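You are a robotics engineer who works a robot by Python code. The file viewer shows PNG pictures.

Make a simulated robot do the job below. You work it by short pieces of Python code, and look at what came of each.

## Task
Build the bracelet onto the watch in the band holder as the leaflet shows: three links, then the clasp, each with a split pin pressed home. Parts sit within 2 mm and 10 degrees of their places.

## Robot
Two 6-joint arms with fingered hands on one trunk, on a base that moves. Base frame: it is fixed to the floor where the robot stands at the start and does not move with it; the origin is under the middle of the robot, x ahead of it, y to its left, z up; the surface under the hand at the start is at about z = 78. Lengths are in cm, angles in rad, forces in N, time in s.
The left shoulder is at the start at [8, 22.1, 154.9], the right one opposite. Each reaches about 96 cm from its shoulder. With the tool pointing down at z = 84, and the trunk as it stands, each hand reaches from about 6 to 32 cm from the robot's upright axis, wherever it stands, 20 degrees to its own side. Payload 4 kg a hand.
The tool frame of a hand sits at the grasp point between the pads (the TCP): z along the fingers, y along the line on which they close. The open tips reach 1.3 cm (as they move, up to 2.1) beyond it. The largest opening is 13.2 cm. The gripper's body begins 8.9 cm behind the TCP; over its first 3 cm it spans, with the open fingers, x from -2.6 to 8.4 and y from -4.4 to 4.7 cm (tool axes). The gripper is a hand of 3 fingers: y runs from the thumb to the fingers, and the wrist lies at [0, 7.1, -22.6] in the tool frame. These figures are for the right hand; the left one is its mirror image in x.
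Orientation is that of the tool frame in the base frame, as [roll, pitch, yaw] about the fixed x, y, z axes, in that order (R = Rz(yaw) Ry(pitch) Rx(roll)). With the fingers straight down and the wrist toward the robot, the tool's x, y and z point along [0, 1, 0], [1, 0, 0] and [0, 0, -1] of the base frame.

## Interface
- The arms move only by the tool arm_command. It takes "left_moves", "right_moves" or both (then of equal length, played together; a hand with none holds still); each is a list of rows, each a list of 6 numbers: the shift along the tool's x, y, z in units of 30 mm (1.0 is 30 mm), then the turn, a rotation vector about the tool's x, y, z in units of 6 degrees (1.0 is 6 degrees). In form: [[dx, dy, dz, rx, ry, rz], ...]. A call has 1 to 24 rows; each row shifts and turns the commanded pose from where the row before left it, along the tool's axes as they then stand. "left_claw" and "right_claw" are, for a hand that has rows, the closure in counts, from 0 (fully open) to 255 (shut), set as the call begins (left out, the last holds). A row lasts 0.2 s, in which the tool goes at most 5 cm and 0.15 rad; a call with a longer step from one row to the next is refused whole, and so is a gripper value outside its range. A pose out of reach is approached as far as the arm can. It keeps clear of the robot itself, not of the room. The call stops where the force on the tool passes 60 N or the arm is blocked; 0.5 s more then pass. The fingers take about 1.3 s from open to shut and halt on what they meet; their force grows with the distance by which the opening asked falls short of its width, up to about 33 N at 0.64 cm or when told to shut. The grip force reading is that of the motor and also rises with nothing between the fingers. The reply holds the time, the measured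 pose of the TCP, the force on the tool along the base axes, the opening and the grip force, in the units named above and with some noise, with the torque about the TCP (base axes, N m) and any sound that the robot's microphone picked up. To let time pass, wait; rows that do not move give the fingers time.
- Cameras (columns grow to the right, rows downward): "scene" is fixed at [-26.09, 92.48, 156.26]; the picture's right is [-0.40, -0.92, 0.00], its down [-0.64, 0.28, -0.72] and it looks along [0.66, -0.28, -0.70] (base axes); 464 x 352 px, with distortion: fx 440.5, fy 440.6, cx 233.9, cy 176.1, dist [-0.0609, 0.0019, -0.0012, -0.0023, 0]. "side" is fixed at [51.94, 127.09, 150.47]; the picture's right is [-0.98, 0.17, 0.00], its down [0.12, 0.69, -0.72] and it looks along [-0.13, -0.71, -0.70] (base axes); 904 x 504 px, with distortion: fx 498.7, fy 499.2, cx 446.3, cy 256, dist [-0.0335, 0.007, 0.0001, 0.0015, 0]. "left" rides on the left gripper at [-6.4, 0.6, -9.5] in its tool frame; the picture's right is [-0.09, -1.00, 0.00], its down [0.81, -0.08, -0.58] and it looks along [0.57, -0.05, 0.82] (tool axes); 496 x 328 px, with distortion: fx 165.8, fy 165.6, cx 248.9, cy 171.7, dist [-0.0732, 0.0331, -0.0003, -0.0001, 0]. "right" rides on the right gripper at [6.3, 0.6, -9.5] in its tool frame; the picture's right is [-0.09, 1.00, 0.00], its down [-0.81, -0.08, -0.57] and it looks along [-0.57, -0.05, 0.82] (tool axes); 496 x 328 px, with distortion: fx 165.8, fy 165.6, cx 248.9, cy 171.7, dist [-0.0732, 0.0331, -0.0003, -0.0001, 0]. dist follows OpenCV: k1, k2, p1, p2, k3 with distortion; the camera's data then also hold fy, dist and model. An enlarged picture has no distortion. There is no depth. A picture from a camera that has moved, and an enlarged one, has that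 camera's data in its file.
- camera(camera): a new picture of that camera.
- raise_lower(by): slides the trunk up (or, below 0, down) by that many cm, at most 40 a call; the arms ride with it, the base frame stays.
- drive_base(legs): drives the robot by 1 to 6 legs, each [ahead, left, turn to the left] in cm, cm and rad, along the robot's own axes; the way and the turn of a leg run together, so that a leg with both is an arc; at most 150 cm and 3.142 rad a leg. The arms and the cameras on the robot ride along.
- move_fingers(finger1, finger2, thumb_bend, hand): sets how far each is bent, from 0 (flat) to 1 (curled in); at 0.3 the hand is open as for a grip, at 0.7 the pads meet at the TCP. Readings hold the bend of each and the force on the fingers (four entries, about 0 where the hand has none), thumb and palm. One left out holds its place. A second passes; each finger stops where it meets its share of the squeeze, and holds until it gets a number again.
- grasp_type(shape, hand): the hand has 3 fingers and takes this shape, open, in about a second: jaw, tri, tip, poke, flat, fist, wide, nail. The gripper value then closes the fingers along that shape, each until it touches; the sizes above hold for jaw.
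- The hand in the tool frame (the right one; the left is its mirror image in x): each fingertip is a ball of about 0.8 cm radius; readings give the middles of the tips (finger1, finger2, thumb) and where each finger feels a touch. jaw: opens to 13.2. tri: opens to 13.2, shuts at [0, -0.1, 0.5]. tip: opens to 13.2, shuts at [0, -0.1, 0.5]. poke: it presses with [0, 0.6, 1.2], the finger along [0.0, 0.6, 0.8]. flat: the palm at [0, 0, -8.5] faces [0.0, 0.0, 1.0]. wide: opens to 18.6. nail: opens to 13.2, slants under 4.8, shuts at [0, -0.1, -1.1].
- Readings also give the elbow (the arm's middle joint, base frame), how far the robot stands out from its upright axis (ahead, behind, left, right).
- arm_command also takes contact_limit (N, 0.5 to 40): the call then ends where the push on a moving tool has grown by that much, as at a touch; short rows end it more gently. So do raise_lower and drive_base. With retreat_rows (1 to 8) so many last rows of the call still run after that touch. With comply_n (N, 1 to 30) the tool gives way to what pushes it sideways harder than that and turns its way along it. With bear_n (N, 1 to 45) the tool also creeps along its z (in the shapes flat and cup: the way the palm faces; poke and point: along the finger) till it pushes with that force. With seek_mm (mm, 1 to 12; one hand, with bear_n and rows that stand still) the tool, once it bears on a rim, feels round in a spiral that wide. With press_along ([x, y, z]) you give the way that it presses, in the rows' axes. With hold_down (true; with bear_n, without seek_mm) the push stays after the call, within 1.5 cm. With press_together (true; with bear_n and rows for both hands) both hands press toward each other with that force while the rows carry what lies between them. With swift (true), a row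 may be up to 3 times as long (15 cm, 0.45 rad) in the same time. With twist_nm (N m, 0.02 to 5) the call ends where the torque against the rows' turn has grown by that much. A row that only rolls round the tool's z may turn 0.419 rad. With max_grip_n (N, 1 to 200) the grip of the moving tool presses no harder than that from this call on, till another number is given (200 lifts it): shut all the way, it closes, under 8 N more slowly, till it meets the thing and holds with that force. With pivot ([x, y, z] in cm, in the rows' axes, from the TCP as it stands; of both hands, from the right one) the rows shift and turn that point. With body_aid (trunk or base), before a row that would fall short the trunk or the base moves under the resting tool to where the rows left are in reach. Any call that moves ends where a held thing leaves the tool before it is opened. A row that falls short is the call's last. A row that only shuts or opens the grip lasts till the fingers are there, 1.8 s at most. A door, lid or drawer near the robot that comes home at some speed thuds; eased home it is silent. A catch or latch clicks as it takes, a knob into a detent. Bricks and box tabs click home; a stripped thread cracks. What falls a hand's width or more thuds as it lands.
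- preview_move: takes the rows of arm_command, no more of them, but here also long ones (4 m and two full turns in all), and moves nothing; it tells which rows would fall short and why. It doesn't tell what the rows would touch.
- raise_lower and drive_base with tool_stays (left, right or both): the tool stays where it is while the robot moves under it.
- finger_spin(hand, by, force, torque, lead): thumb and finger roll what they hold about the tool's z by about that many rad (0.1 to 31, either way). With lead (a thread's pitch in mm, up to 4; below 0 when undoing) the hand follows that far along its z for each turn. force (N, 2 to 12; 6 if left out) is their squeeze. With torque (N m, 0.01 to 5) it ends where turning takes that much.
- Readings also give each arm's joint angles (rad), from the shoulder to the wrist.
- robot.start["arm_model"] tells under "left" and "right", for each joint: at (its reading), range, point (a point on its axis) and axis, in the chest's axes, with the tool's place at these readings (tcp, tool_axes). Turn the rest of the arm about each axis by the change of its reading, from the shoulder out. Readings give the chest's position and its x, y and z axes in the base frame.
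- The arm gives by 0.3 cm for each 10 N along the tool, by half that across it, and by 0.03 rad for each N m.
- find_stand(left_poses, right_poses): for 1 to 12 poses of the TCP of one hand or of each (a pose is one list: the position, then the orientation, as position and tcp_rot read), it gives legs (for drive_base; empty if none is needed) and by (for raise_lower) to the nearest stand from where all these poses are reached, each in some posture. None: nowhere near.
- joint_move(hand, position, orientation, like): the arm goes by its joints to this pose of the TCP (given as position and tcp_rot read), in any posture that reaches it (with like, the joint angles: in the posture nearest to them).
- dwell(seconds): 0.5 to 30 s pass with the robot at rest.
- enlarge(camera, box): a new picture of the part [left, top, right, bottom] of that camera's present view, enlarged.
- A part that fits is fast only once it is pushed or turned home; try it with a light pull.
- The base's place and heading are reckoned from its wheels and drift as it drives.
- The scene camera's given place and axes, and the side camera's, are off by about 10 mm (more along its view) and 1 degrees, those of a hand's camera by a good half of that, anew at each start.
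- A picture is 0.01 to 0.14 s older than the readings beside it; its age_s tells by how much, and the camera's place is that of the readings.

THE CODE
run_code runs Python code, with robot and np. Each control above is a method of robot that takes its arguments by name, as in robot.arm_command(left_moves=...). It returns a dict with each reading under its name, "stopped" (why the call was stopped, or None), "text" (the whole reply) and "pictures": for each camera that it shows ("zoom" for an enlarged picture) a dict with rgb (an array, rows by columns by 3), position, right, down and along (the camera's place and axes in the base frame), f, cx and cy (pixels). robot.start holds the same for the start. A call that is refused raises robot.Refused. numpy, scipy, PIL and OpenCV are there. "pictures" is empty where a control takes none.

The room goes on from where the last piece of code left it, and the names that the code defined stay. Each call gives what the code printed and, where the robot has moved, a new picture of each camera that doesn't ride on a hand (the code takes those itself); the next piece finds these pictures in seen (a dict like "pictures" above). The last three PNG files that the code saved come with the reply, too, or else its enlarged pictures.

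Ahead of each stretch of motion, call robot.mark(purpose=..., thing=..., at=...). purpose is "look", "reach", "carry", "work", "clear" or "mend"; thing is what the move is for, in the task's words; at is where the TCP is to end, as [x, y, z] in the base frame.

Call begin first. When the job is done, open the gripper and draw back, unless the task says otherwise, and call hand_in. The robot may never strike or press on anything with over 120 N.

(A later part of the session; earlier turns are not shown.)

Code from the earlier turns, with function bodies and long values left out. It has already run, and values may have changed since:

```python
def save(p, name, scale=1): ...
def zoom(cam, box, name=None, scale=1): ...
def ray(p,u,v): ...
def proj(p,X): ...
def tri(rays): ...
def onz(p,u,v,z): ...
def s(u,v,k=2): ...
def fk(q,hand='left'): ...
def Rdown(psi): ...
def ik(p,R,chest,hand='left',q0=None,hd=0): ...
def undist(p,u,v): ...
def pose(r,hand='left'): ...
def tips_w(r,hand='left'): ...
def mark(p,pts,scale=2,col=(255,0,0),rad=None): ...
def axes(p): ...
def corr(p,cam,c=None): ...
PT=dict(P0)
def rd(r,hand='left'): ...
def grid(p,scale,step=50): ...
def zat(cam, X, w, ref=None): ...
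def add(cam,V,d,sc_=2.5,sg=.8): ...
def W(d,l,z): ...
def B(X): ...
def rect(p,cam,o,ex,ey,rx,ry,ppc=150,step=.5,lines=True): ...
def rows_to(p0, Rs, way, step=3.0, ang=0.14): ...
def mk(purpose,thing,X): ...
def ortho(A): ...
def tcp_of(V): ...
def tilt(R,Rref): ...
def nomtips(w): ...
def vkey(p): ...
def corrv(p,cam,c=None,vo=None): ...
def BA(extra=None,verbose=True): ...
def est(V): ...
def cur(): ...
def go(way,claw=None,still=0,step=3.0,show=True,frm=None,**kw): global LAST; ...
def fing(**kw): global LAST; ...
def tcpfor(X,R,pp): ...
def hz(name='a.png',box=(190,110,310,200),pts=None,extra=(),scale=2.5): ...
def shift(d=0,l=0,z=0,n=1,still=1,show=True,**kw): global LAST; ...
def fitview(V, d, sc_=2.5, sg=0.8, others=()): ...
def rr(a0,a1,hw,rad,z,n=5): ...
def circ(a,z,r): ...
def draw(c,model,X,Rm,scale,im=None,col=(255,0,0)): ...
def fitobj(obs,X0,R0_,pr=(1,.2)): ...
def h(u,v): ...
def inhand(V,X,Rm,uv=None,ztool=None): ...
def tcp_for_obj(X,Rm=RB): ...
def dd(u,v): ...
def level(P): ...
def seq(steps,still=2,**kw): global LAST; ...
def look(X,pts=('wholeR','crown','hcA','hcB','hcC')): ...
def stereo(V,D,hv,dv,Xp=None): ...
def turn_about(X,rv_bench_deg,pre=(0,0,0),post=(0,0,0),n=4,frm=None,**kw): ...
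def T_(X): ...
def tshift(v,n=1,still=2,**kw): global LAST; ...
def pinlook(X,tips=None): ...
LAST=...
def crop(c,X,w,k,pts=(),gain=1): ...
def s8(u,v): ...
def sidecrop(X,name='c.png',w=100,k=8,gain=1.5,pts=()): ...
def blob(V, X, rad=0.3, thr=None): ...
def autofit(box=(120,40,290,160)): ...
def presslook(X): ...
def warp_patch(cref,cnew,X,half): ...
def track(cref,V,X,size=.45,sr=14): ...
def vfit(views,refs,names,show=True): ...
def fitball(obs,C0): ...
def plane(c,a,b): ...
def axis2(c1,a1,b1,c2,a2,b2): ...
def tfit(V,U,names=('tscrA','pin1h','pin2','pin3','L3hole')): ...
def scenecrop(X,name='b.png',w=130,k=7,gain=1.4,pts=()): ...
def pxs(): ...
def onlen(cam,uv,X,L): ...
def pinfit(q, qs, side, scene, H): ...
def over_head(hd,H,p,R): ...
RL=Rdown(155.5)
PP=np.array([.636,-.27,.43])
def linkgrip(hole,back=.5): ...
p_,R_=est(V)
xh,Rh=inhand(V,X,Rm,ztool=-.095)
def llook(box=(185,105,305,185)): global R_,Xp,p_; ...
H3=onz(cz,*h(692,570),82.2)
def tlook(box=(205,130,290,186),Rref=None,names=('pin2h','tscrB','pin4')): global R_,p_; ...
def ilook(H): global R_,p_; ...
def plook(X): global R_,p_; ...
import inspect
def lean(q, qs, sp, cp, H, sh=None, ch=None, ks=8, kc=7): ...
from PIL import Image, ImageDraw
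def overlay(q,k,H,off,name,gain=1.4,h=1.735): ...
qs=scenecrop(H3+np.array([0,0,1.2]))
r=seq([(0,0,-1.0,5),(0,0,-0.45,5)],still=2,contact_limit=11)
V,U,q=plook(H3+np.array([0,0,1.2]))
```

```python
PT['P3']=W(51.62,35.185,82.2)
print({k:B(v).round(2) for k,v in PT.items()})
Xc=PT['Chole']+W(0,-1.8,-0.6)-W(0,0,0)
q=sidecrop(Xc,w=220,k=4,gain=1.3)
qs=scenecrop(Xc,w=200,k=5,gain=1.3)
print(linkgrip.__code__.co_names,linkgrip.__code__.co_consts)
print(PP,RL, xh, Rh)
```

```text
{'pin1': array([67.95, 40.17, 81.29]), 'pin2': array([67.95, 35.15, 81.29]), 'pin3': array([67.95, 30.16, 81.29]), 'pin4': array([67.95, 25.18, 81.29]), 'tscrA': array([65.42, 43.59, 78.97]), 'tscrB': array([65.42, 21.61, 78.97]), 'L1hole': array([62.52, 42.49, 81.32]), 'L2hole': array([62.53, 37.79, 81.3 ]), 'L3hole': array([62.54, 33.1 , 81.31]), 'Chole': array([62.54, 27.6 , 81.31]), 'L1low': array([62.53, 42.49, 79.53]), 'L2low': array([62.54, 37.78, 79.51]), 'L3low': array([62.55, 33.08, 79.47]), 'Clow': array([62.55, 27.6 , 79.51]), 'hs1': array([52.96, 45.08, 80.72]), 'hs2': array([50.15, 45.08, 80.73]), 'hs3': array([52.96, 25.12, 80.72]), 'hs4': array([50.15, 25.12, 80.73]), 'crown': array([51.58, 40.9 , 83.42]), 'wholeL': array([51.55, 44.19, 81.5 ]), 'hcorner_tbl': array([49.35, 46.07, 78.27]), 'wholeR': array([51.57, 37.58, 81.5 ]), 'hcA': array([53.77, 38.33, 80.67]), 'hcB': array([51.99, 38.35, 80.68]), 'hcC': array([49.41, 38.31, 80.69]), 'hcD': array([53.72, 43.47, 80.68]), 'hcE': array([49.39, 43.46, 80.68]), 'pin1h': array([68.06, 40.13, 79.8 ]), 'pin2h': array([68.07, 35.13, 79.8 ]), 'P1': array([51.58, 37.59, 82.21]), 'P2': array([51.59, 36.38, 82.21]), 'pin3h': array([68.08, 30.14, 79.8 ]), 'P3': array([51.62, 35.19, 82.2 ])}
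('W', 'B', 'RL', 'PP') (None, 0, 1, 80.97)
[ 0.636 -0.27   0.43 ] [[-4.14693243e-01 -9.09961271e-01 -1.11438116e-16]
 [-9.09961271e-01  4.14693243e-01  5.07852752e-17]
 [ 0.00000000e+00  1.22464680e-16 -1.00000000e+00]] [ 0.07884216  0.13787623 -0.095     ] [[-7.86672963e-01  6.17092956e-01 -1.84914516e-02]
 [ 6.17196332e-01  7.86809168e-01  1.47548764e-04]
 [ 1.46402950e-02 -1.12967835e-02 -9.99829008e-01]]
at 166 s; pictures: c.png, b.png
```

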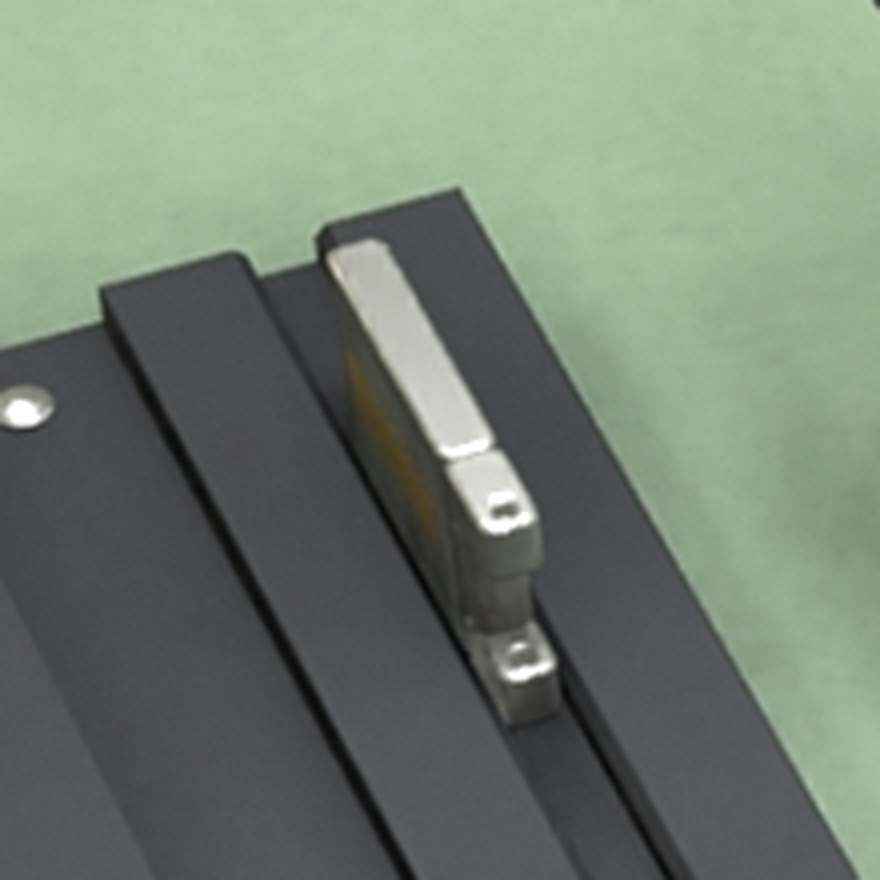

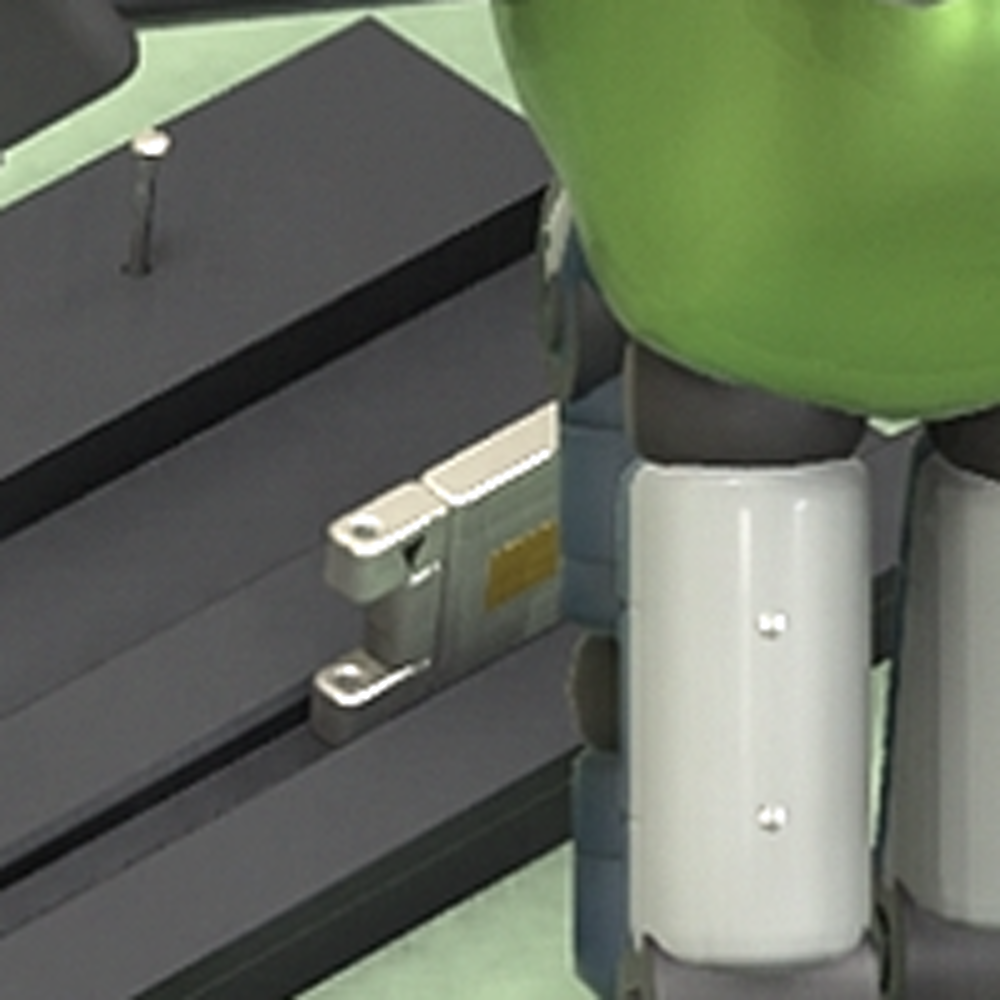

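```python
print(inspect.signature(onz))
f4=lambda p,k=4:((p[0]+.5)/k-.5,(p[1]+.5)/k-.5)
for nm,p in dict(hole=(504,509),front=(513,530),junc=(473,455),end=(354,241),e1=(327,252),e2=(385,243)).items():
    print(nm,B(onz(q,*f4(p),81.31)).round(2))
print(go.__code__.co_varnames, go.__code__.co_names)
print(LAST['text'][:1500] if isinstance(LAST,dict) else LAST)
```

```text
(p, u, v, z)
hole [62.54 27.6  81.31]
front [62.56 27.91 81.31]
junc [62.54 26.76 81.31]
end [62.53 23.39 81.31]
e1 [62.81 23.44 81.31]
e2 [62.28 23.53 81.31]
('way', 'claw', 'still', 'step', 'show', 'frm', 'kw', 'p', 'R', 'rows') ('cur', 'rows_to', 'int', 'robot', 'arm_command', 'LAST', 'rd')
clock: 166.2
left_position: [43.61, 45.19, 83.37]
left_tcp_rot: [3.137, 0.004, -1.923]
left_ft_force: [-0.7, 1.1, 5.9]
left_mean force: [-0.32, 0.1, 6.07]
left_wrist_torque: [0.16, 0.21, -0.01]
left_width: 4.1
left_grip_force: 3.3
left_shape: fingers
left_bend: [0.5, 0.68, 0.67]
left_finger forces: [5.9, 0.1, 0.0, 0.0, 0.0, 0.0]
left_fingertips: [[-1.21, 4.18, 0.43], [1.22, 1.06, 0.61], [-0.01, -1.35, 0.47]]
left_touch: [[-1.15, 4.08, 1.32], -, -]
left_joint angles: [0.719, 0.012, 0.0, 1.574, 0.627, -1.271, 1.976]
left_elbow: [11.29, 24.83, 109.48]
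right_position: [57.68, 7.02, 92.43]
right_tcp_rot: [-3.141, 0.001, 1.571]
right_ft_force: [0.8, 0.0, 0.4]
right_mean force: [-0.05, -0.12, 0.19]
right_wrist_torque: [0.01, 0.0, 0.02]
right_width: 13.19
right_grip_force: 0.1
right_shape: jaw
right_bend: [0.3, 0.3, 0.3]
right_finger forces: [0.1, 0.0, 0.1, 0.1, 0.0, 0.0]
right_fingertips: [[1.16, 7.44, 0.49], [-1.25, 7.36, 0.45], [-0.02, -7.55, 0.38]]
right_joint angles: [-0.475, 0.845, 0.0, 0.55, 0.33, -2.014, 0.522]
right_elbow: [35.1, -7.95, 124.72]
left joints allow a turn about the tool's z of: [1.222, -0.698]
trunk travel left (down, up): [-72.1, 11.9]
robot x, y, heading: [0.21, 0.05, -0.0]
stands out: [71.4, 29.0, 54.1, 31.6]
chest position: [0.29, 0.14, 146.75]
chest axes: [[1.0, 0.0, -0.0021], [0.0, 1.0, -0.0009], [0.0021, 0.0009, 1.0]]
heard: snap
at 166 s; pictures: none, as the robot has not moved
```

```python
gC=linkgrip(PT['Chole'],back=2.1); print(B(gC))
p0,R0=cur()
hov=gC+np.array([0,0,1.9])
mk('reach','clasp',gC)
way=[(p0+np.array([0,0,1.3]),R0),(p0+W(2.0,-1.5,2.2)-W(0,0,0),R0),(hov+W(-1.5,1.1,1.2)-W(0,0,0),RL),(hov,RL)]
r=go(way,still=1)
r=fing(finger2=0.686,thumb_bend=0.66)
V,U=tlook(box=(190,110,310,190))
```

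```text
[62.74463725 26.1621622  81.4       ]
t 167.7 stop None bench [62.84 25.83 83.13] rot [3.142, -0.001, -1.998] F [-0.1, 0.7, 0.4] w 4.1 g 0.0
  tips [[-1.21, 4.18, 0.43], [1.22, 1.06, 0.61], [-0.01, -1.35, 0.47]] ff [0.0, 0.0, 0.0, 0.0, 0.0, 0.1] q [0.525, 0.188, 0.0, 1.351, 0.611, -1.161, 2.047]
t 168.6 stop None bench [62.8  25.86 83.1 ] rot [-3.14, 0.001, -1.998] F [-0.3, 0.6, 0.4] w 4.3 g 0.0
  tips [[-1.21, 4.18, 0.43], [1.22, 1.06, 0.61], [-0.01, -1.52, 0.38]] ff [0.0, 0.1, 0.1, 0.1, 0.0, 0.1] q [0.527, 0.187, 0.0, 1.353, 0.613, -1.159, 2.046]
  bend [0.5, 0.68, 0.66] []
vfit ['tscrB', 'pin4'] off [-0.017 -0.     0.007] rms 0.12
tcp [62.77 25.93 83.14] [-0.21 -0.36  0.05]
at 169 s; pictures: scene, side, a.png
```

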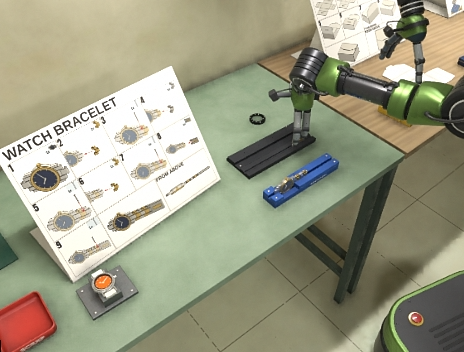

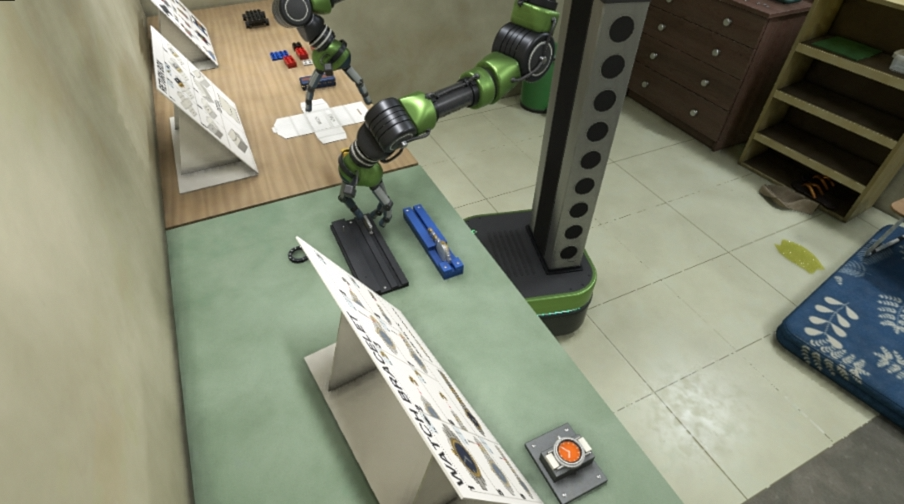

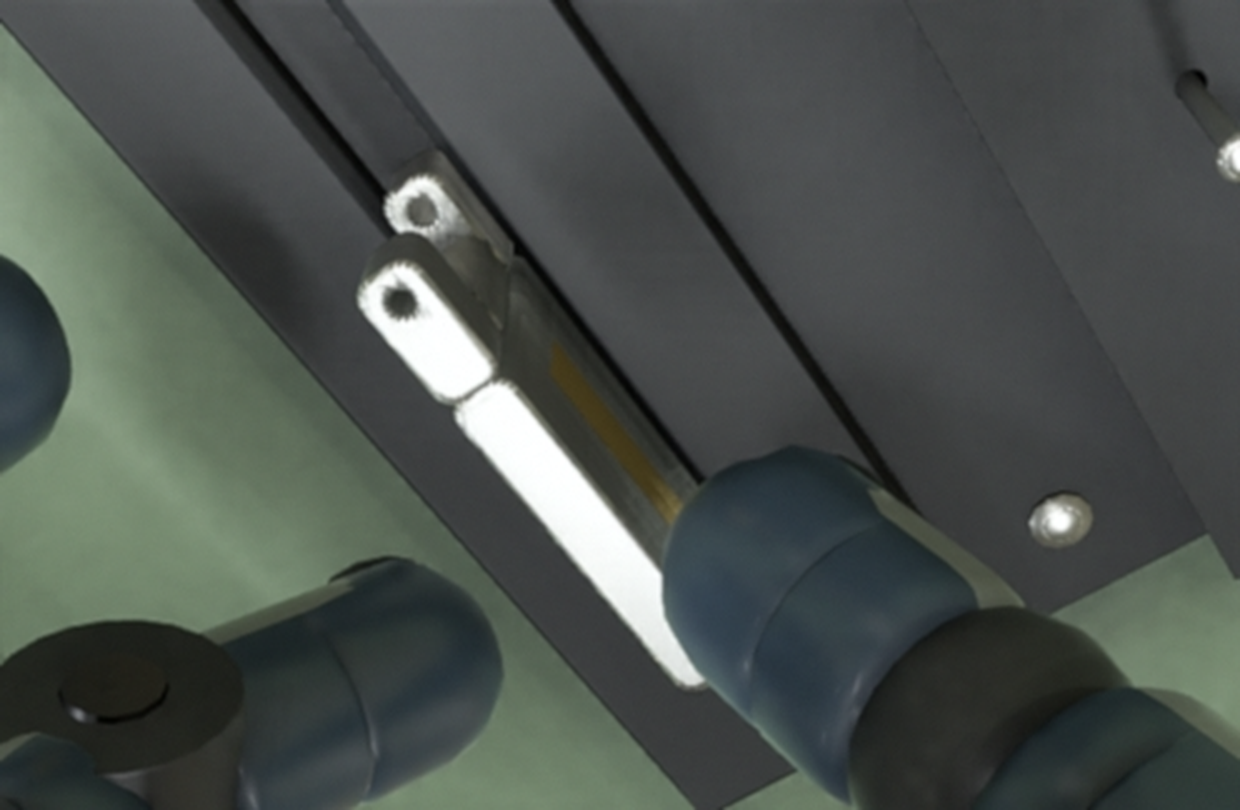

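```python
print(U['rgb'].shape, {k:v for k,v in U.items() if k in('f','cx','cy')})
k=1240/U['rgb'].shape[1]
for nm in ('Chole','Clow','tscrB','pin4'):
    print(nm,(np.array(proj(U,PT[nm]))+.5)*k-.5)
print(B(onz(U,*h(400,301),81.31)).round(3),B(onz(U,*h(422,209),79.51)).round(3))
# long edge of the clasp top
for a,b in (((457,418),(676,680)),((513,385),(662,574))):
    A=B(onz(U,*h(*a),81.31));Bq=B(onz(U,*h(*b),81.31));print(A.round(2),Bq.round(2),np.degrees(np.arctan2(Bq[0]-A[0],A[1]-Bq[1])).round(2))
q=sidecrop(PT['P2'],w=100,k=8,gain=1.1); qs=scenecrop(PT['P2']+W(0,-0.6,0)-W(0,0,0),gain=1.1)
```

```text
(324, 496, 3) {'f': 196.9, 'cx': 193.8, 'cy': 212.3}
Chole [438.19673172 438.1741278 ]
Clow [443.07310915 410.81699207]
tscrB [625.84267868 501.0745269 ]
pin4 [681.46046045 394.562969  ]
[63.803 30.545 81.31 ] [65.032 31.609 79.51 ]
[63.24 27.76 81.31] [63.79 15.32 81.31] 2.55
[64.79 27.66 81.31] [65.36 20.27 81.31] 4.37
at 169 s; pictures: c.png, b.png
```

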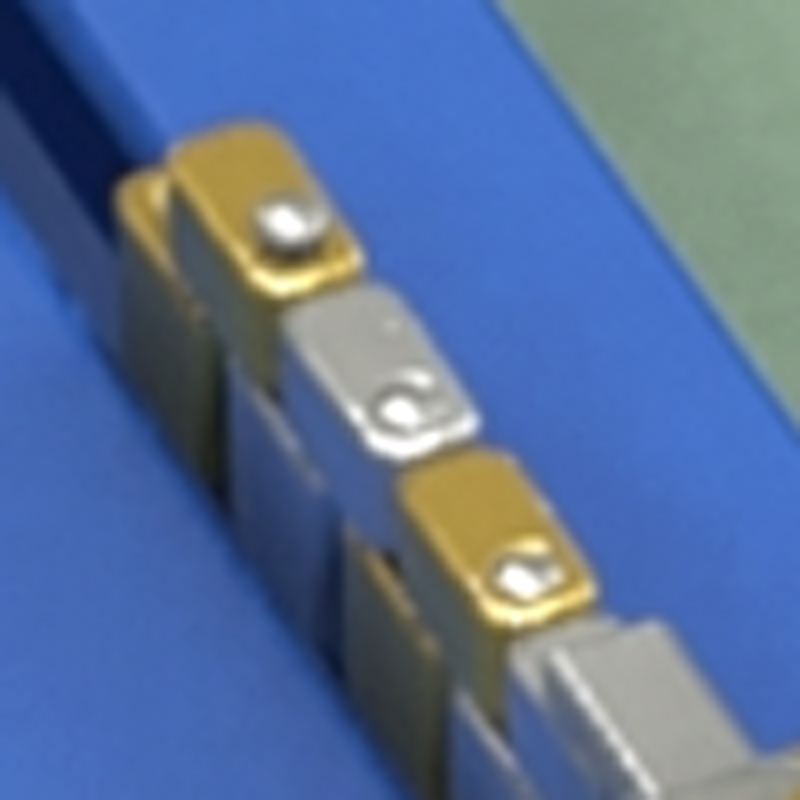

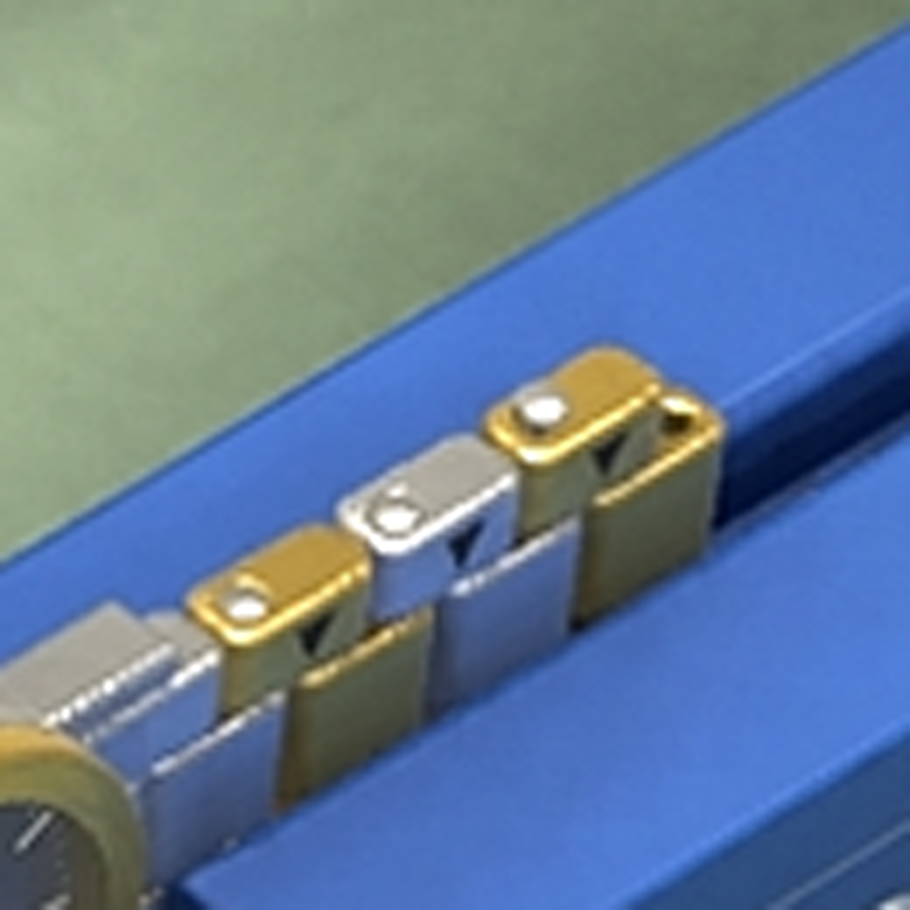

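```python
print(V['rgb'].shape)
k=1240/V['rgb'].shape[1]
for nm in ('Chole','Clow','tscrB','pin4'):
    print(nm,(np.array(proj(V,PT[nm]))+.5)*k-.5)
print(B(onz(V,*h(400,301),81.31)).round(3),B(onz(V,*h(422,209),79.51)).round(3))
for a,b in (((457,418),(676,680)),((513,385),(662,574))):
    A=B(onz(V,*h(*a),81.31));Bq=B(onz(V,*h(*b),81.31));print(A.round(2),Bq.round(2),np.degrees(np.arctan2(Bq[0]-A[0],A[1]-Bq[1])).round(2))
print(B(p_),B(gC))
```

```text
(324, 496, 3)
Chole [451.27954768 313.92584736]
Clow [467.62494688 222.22595108]
tscrB [1080.26037546  524.76517398]
pin4 [1266.68869425  167.74319217]
[62.294 27.9   81.31 ] [62.312 27.91  79.51 ]
[62.05 26.89 81.31] [62.04 23.81 81.31] -0.08
[62.57 26.87 81.31] [62.55 24.79 81.31] -0.61
[62.76959542 25.92866701 83.14405251] [62.74463725 26.1621622  81.4       ]
at 169 s; pictures: none, as the robot has not moved
```

```python
fitview(V,{'Chole':(400,301),'Clow':(422,209),'tscrB':(1061,520),'pin4':(1238,158)},others=[(U,{})])
p_,R_=est(V); print(B(p_).round(3),tilt(R_@RL.T) if tilt.__code__.co_argcount==1 else tilt(R_,RL))
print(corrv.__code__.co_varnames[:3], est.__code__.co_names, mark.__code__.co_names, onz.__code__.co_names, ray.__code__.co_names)
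Vc=corrv(V,'left')
for nm in ('Chole','Clow','tscrB','pin4'):
    print(nm,(np.array(proj(Vc,PT[nm]))+.5)*2.5-.5)
for a,b in (((457,418),(676,680)),((513,385),(662,574))):
    A=B(onz(Vc,*h(*a),81.31));Bq=B(onz(Vc,*h(*b),81.31));print(A.round(2),Bq.round(2),np.degrees(np.arctan2(Bq[0]-A[0],A[1]-Bq[1])).round(2))
```

```text
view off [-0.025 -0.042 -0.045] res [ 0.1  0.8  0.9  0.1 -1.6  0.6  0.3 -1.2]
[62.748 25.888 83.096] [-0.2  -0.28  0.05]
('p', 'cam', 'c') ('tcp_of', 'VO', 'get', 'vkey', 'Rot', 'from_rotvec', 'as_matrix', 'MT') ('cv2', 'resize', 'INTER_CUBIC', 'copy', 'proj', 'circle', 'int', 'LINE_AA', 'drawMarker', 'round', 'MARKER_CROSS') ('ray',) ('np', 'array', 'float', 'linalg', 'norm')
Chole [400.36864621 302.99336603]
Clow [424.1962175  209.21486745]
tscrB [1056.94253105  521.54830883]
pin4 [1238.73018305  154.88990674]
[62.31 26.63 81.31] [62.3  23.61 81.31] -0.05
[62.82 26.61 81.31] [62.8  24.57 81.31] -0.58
at 169 s; pictures: none, as the robot has not moved
```

```python
d=B(gC)-B(p_)
r=seq([(d[0]+0.01,d[1]*0.8,-0.8,2),(0,d[1]*0.2,d[2]+0.8,3)],still=2,contact_limit=3)
V,U=tlook(box=(190,110,310,190))
q=sidecrop(PT['Chole']+W(0,-1.8,-0.3)-W(0,0,0),w=160,k=6,gain=1.3)
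```

```text
t 170.2 stop None bench [62.81 26.42 81.37] rot [-3.14, 0.001, -1.998] F [-0.2, 0.8, 0.3] w 4.3 g 0.1
  tips [[-1.21, 4.18, 0.43], [1.22, 1.06, 0.61], [-0.01, -1.52, 0.38]] ff [0.1, 0.1, 0.0, 0.0, 0.0, 0.0] q [0.538, 0.202, 0.0, 1.281, 0.63, -1.119, 2.0]
  meanF bench [0.4  0.21 0.  ]
   None []
vfit ['pin4'] off [-0.002  0.043 -0.029] rms 0.03
tcp [62.86 26.54 81.52] [-0.18 -0.29  0.06]
at 170 s; pictures: scene, side, a.png, c.png
```

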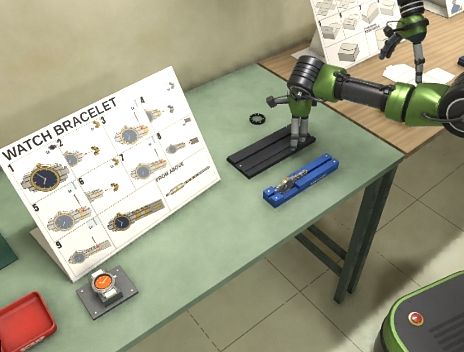

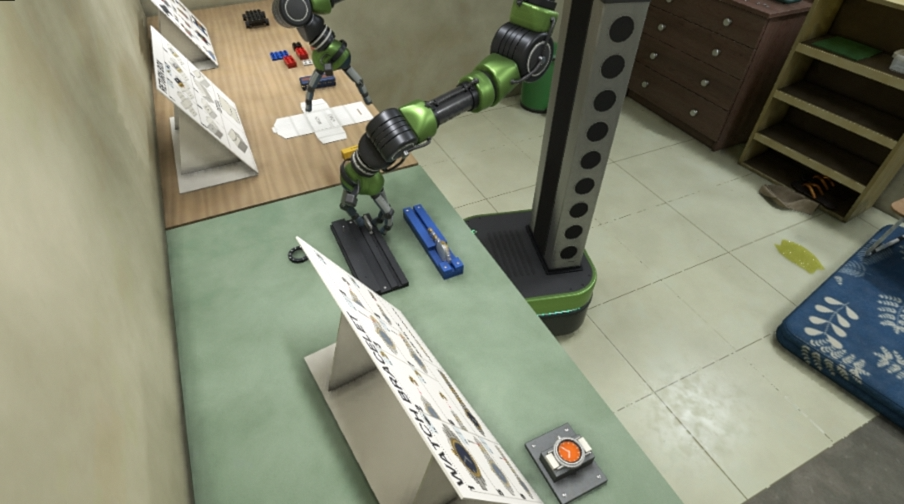

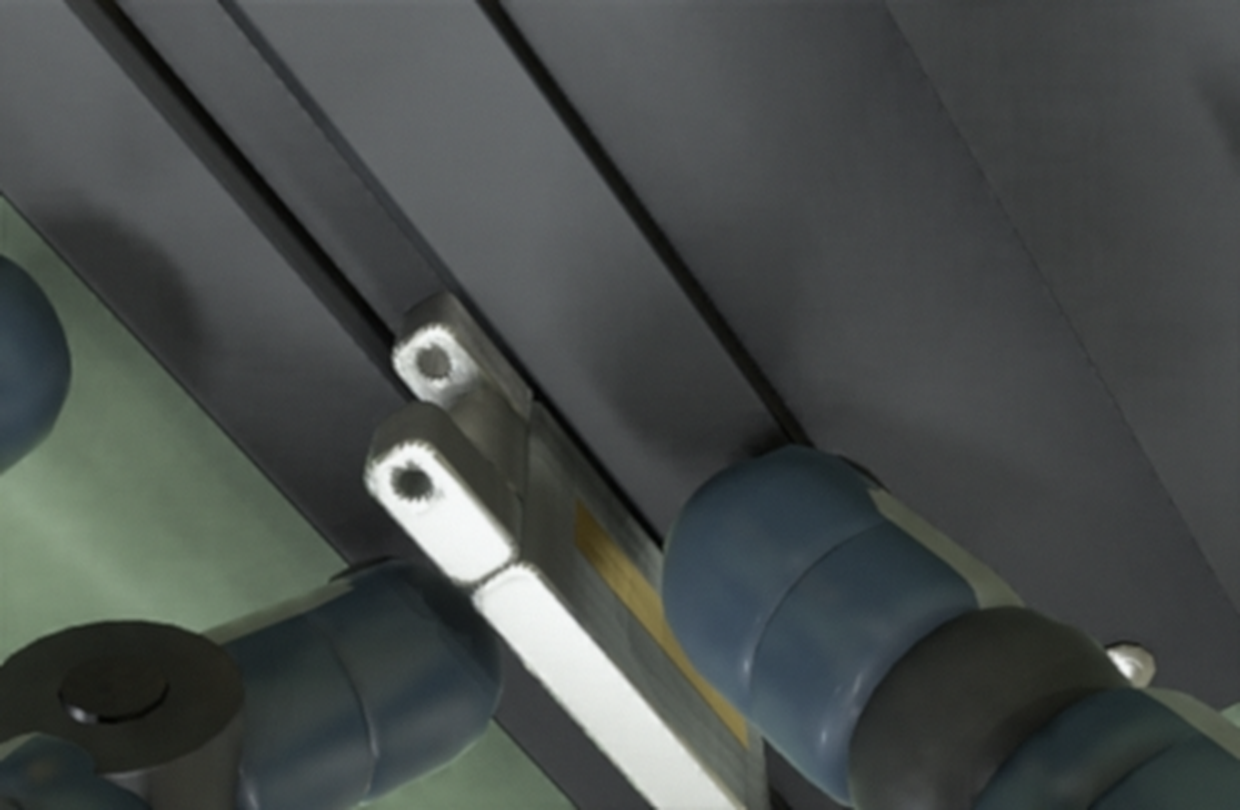

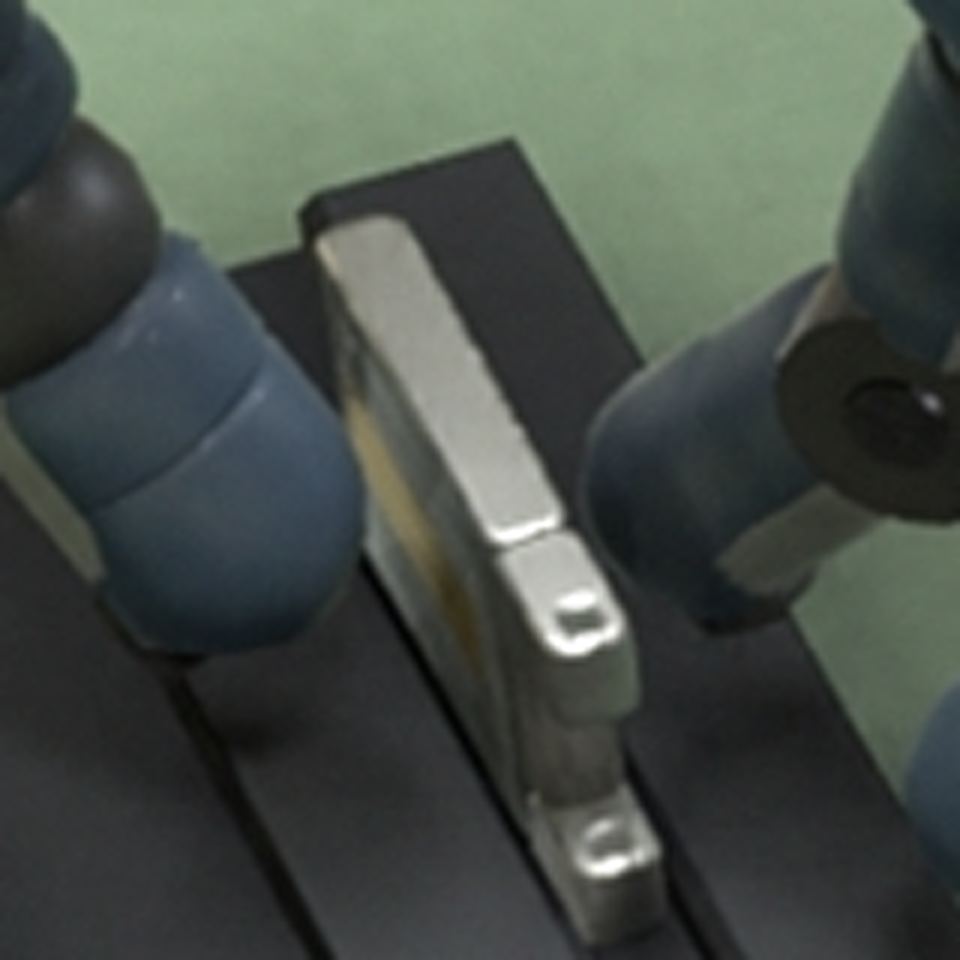

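```python
fitview(V,{'Chole':(411,482),'Clow':(433,362),'tscrB':(1128,667)},others=[(U,{})])
p_,R_=est(V); print(B(p_).round(3), B(gC).round(3), 'pinch',B(p_+R_@PP).round(3))
Vc=corrv(V,'left')
Um=Image.fromarray(U['rgb']).resize((1240,810),Image.BICUBIC); Um.save('a.png')
print(U['rgb'].shape)
Uc=corrv(U,'left')
for nm in ('Chole','Clow','tscrB','pin4'):
    print(nm,((np.array(proj(Uc,PT[nm]))+.5)*2.5-.5).round(0))
```

```text
view off [-0.028 -0.126 -0.242] res [ 0.5  0.3  1.6 -1.5 -2.5  1.2]
[62.81  26.388 81.308] [62.745 26.162 81.4  ] pinch [62.607 25.727 80.879]
(324, 496, 3)
Chole [427. 489.]
Clow [434. 451.]
tscrB [638. 544.]
pin4 [707. 441.]
at 170 s; pictures: a.png
```

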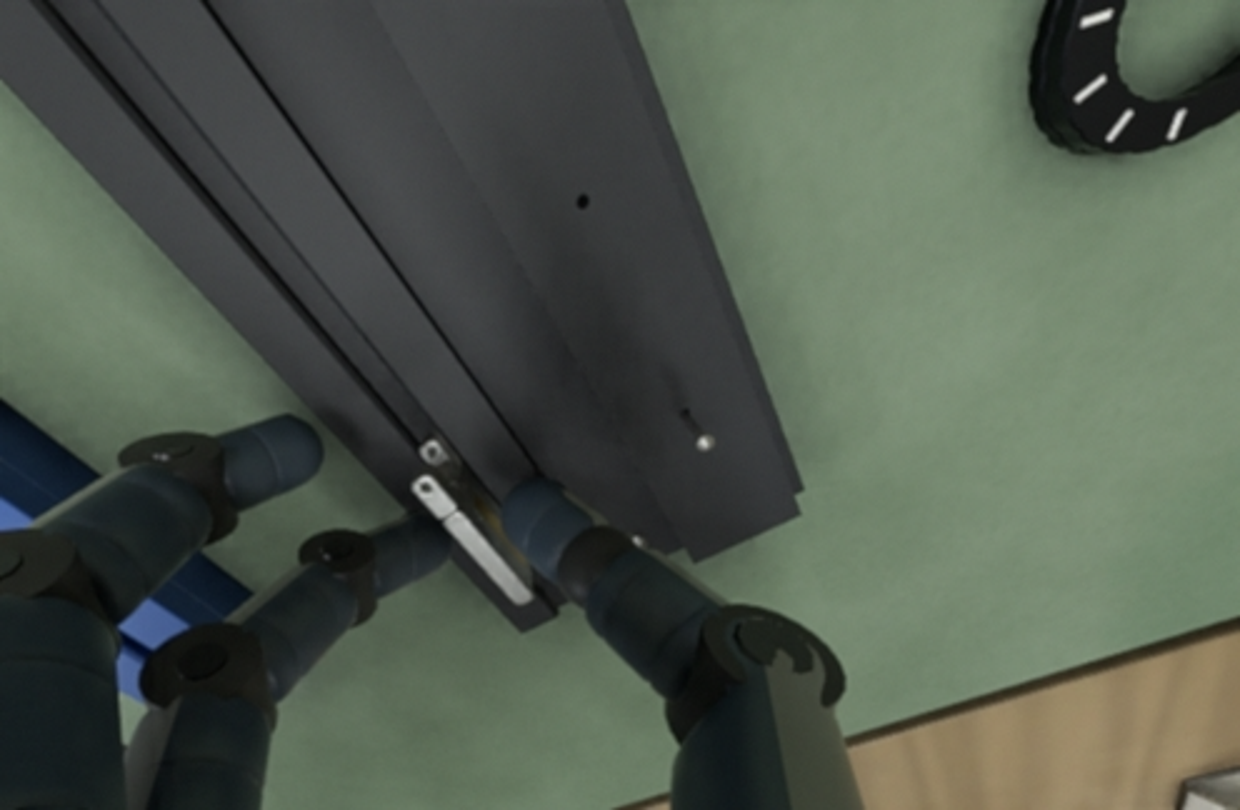

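```python
r=seq([(-0.06,-0.2,0.07,4)],still=1)
V,U=tlook(box=(190,110,310,190))
```

```text
t 171.5 stop None bench [62.84 26.21 81.4 ] rot [-3.14, 0.001, -1.998] F [-0.5, 0.7, 0.4] w 4.3 g 0.2
  tips [[-1.21, 4.18, 0.43], [1.22, 1.06, 0.61], [-0.01, -1.52, 0.38]] ff [0.0, 0.0, 0.1, 0.0, 0.0, 0.0] q [0.532, 0.199, 0.0, 1.286, 0.628, -1.119, 2.005]
   None []
vfit ['tscrB', 'pin4'] off [ 0.077 -0.005  0.056] rms 0.16
tcp [62.8  26.27 81.51] [-0.16 -0.31  0.04]
at 171 s; pictures: scene, side, a.png
```

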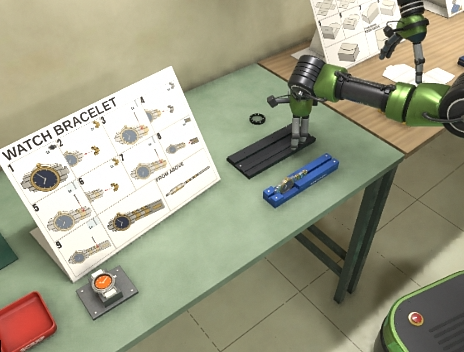

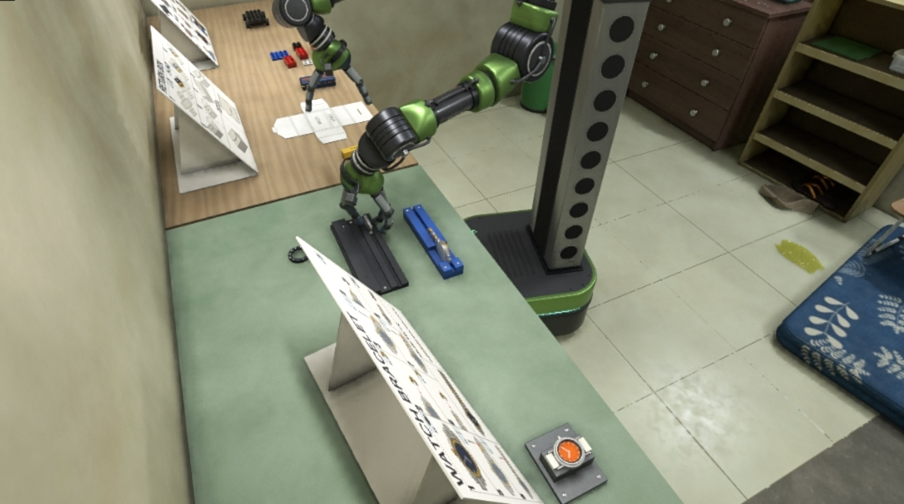

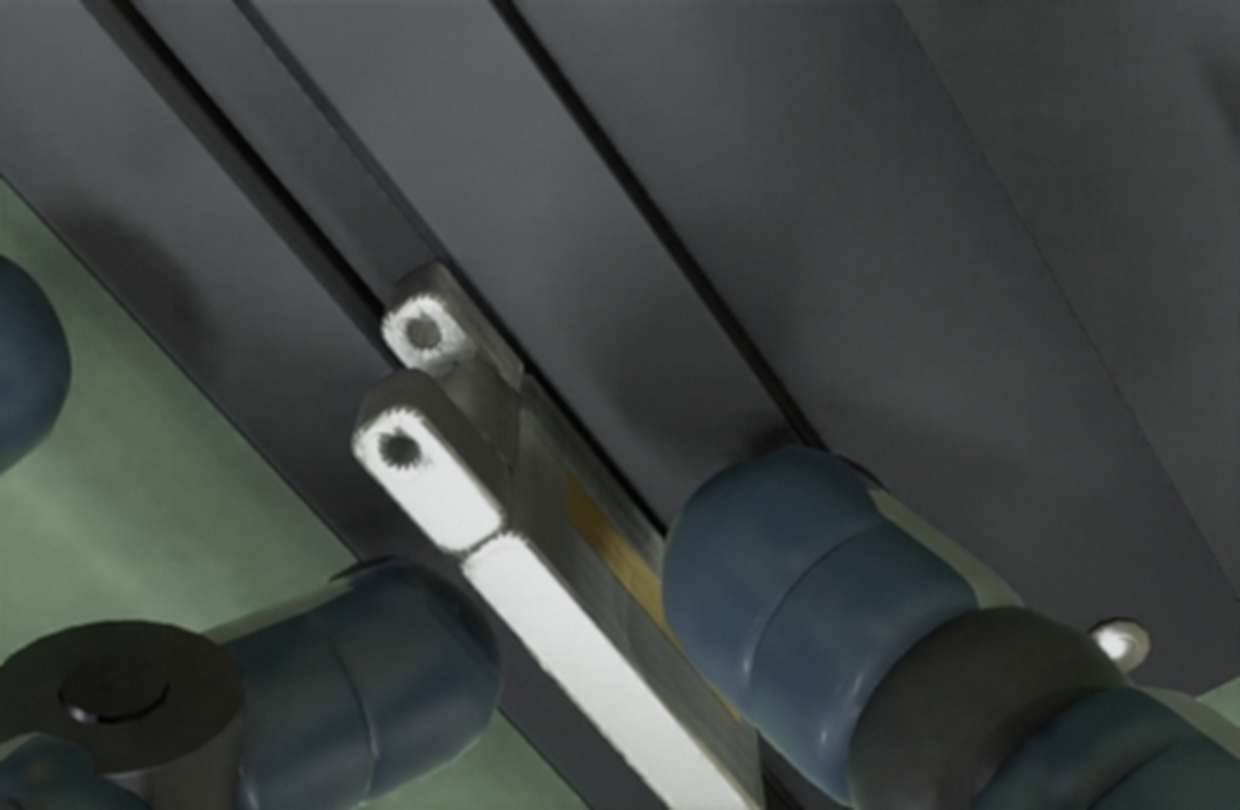

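```python
fitview(V,{'Chole':(399,448),'Clow':(424,332),'tscrB':(1119,646)},others=[(U,{})])
p_,R_=est(V); print(B(p_).round(3), 'pinch',B(p_+R_@PP).round(3))
xC=R_.T@(PT['Chole']-p_); print('hole in tool',xC.round(3))
pC0,RC0=p_.copy(),R_.copy()
r=fing(finger2=0.724,thumb_bend=0.696)
V,U=tlook(box=(190,110,310,190))
q=sidecrop(PT['Chole']+W(0,-1.8,-0.3)-W(0,0,0),w=160,k=6,gain=1.3)
```

```text
view off [ 0.03  -0.112 -0.094] res [ 0.3  0.7  0.9 -1.4 -1.2  0.8]
[62.747 26.171 81.359] pinch [62.546 25.51  80.93 ]
hole in tool [-0.961  1.079  0.044]
t 172.6 stop None bench [62.81 26.2  81.37] rot [-3.14, 0.001, -1.998] F [-0.3, 0.5, -0.3] w 3.71 g 2.4
  tips [[-1.21, 4.18, 0.43], [1.14, 0.5, 0.29], [-0.02, -0.99, 0.35]] ff [0.2, 2.6, 0.0, 0.0, 2.8, 0.1] q [0.532, 0.199, 0.0, 1.288, 0.628, -1.119, 2.005]
  bend [0.5, 0.72, 0.69] [('left_touch', [None, [0.68, 0.2, 0.3], [0.49, -0.47, 0.41]])]
vfit ['tscrB', 'pin4'] off [ 0.087 -0.022  0.019] rms 0.19
tcp [62.79 26.24 81.45] [-0.15 -0.32  0.06]
at 173 s; pictures: scene, side, a.png, c.png
```

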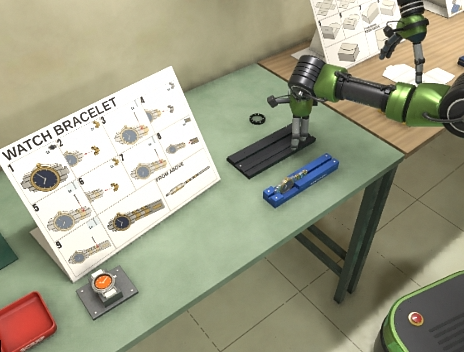

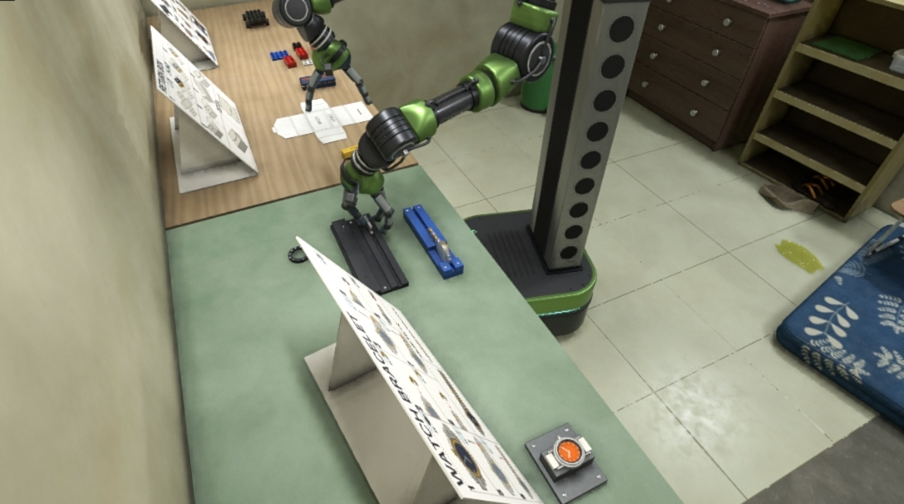

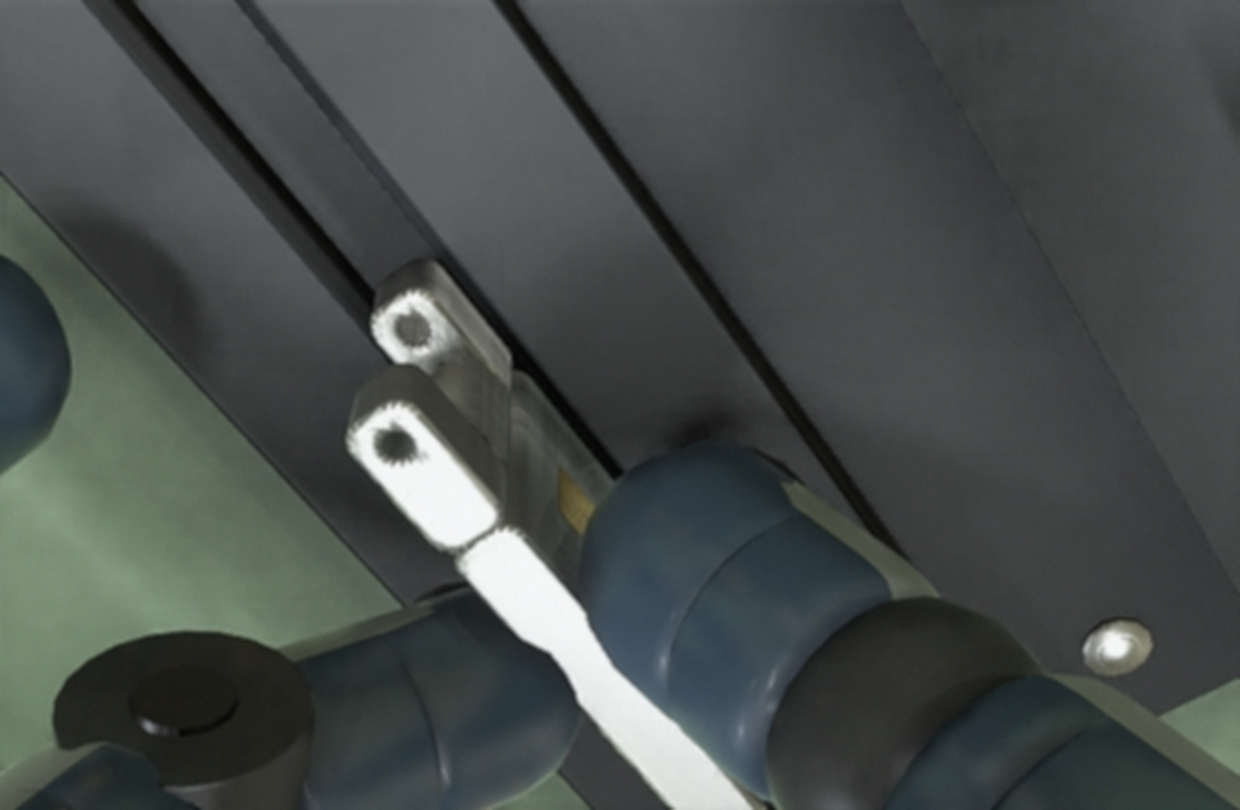

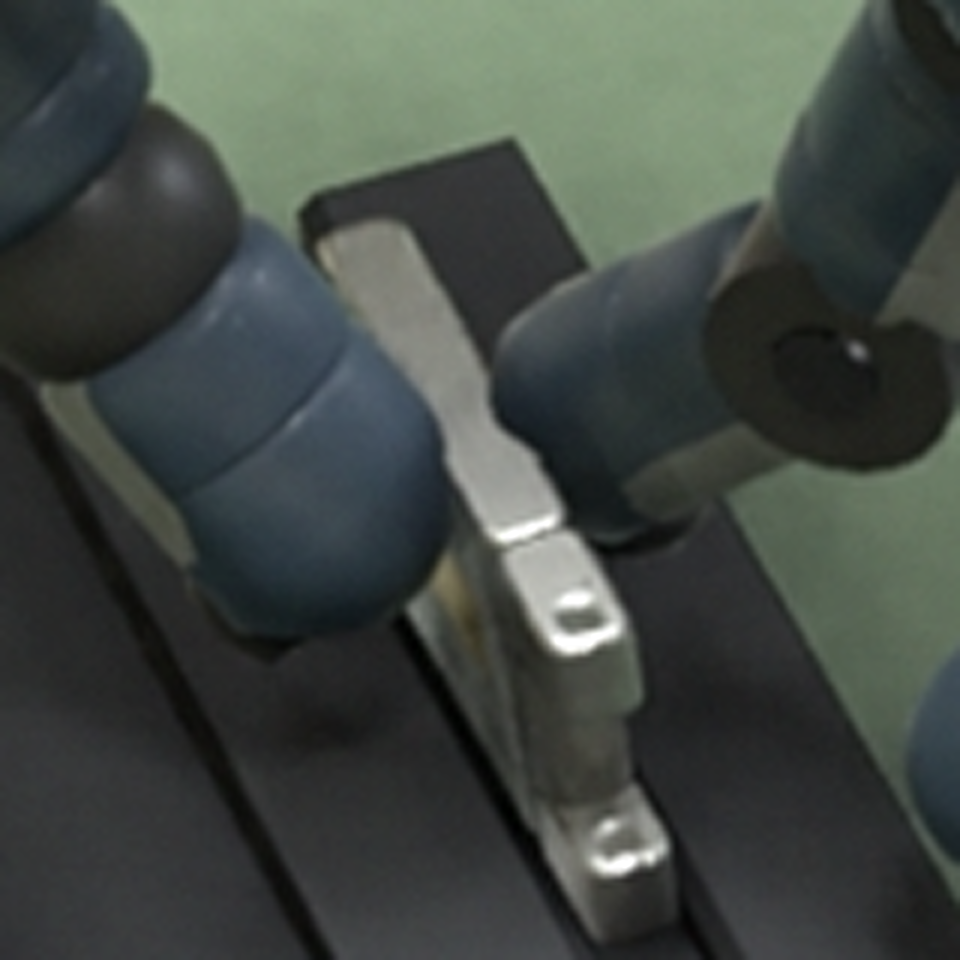

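```python
mk('carry','clasp',W(51.79,32.55,82.3))
r=seq([(0,0,0.7,3),(0,0,1.6,3)],still=2)
V,U=tlook(box=(190,110,310,190))
q=sidecrop(PT['Chole']+W(0,-1.8,1.6)-W(0,0,0),w=160,k=6,gain=1.3)
qs=scenecrop(PT['Chole']+W(0,-1.8,1.4)-W(0,0,0),w=180,k=5,gain=1.3)
```

```text
t 174.3 stop None bench [62.82 26.16 83.67] rot [-3.14, 0.001, -1.996] F [0.0, -0.5, -0.2] w 3.72 g 3.3
  tips [[-1.21, 4.18, 0.43], [1.14, 0.5, 0.29], [-0.02, -0.99, 0.35]] ff [0.0, 3.2, 0.0, 0.0, 3.1, 0.1] q [0.534, 0.185, 0.0, 1.37, 0.611, -1.176, 2.051]
  meanF bench [-0.4   0.18 -0.33]
   [None, [0.82, 0.09, 0.33], [0.49, -0.48, 0.39]] []
vfit ['tscrB', 'pin4'] off [ 0.083 -0.076  0.041] rms 0.15
tcp [62.75 26.24 83.74] [-0.06 -0.26  0.11]
at 174 s; pictures: scene, side, a.png, c.png, b.png
```

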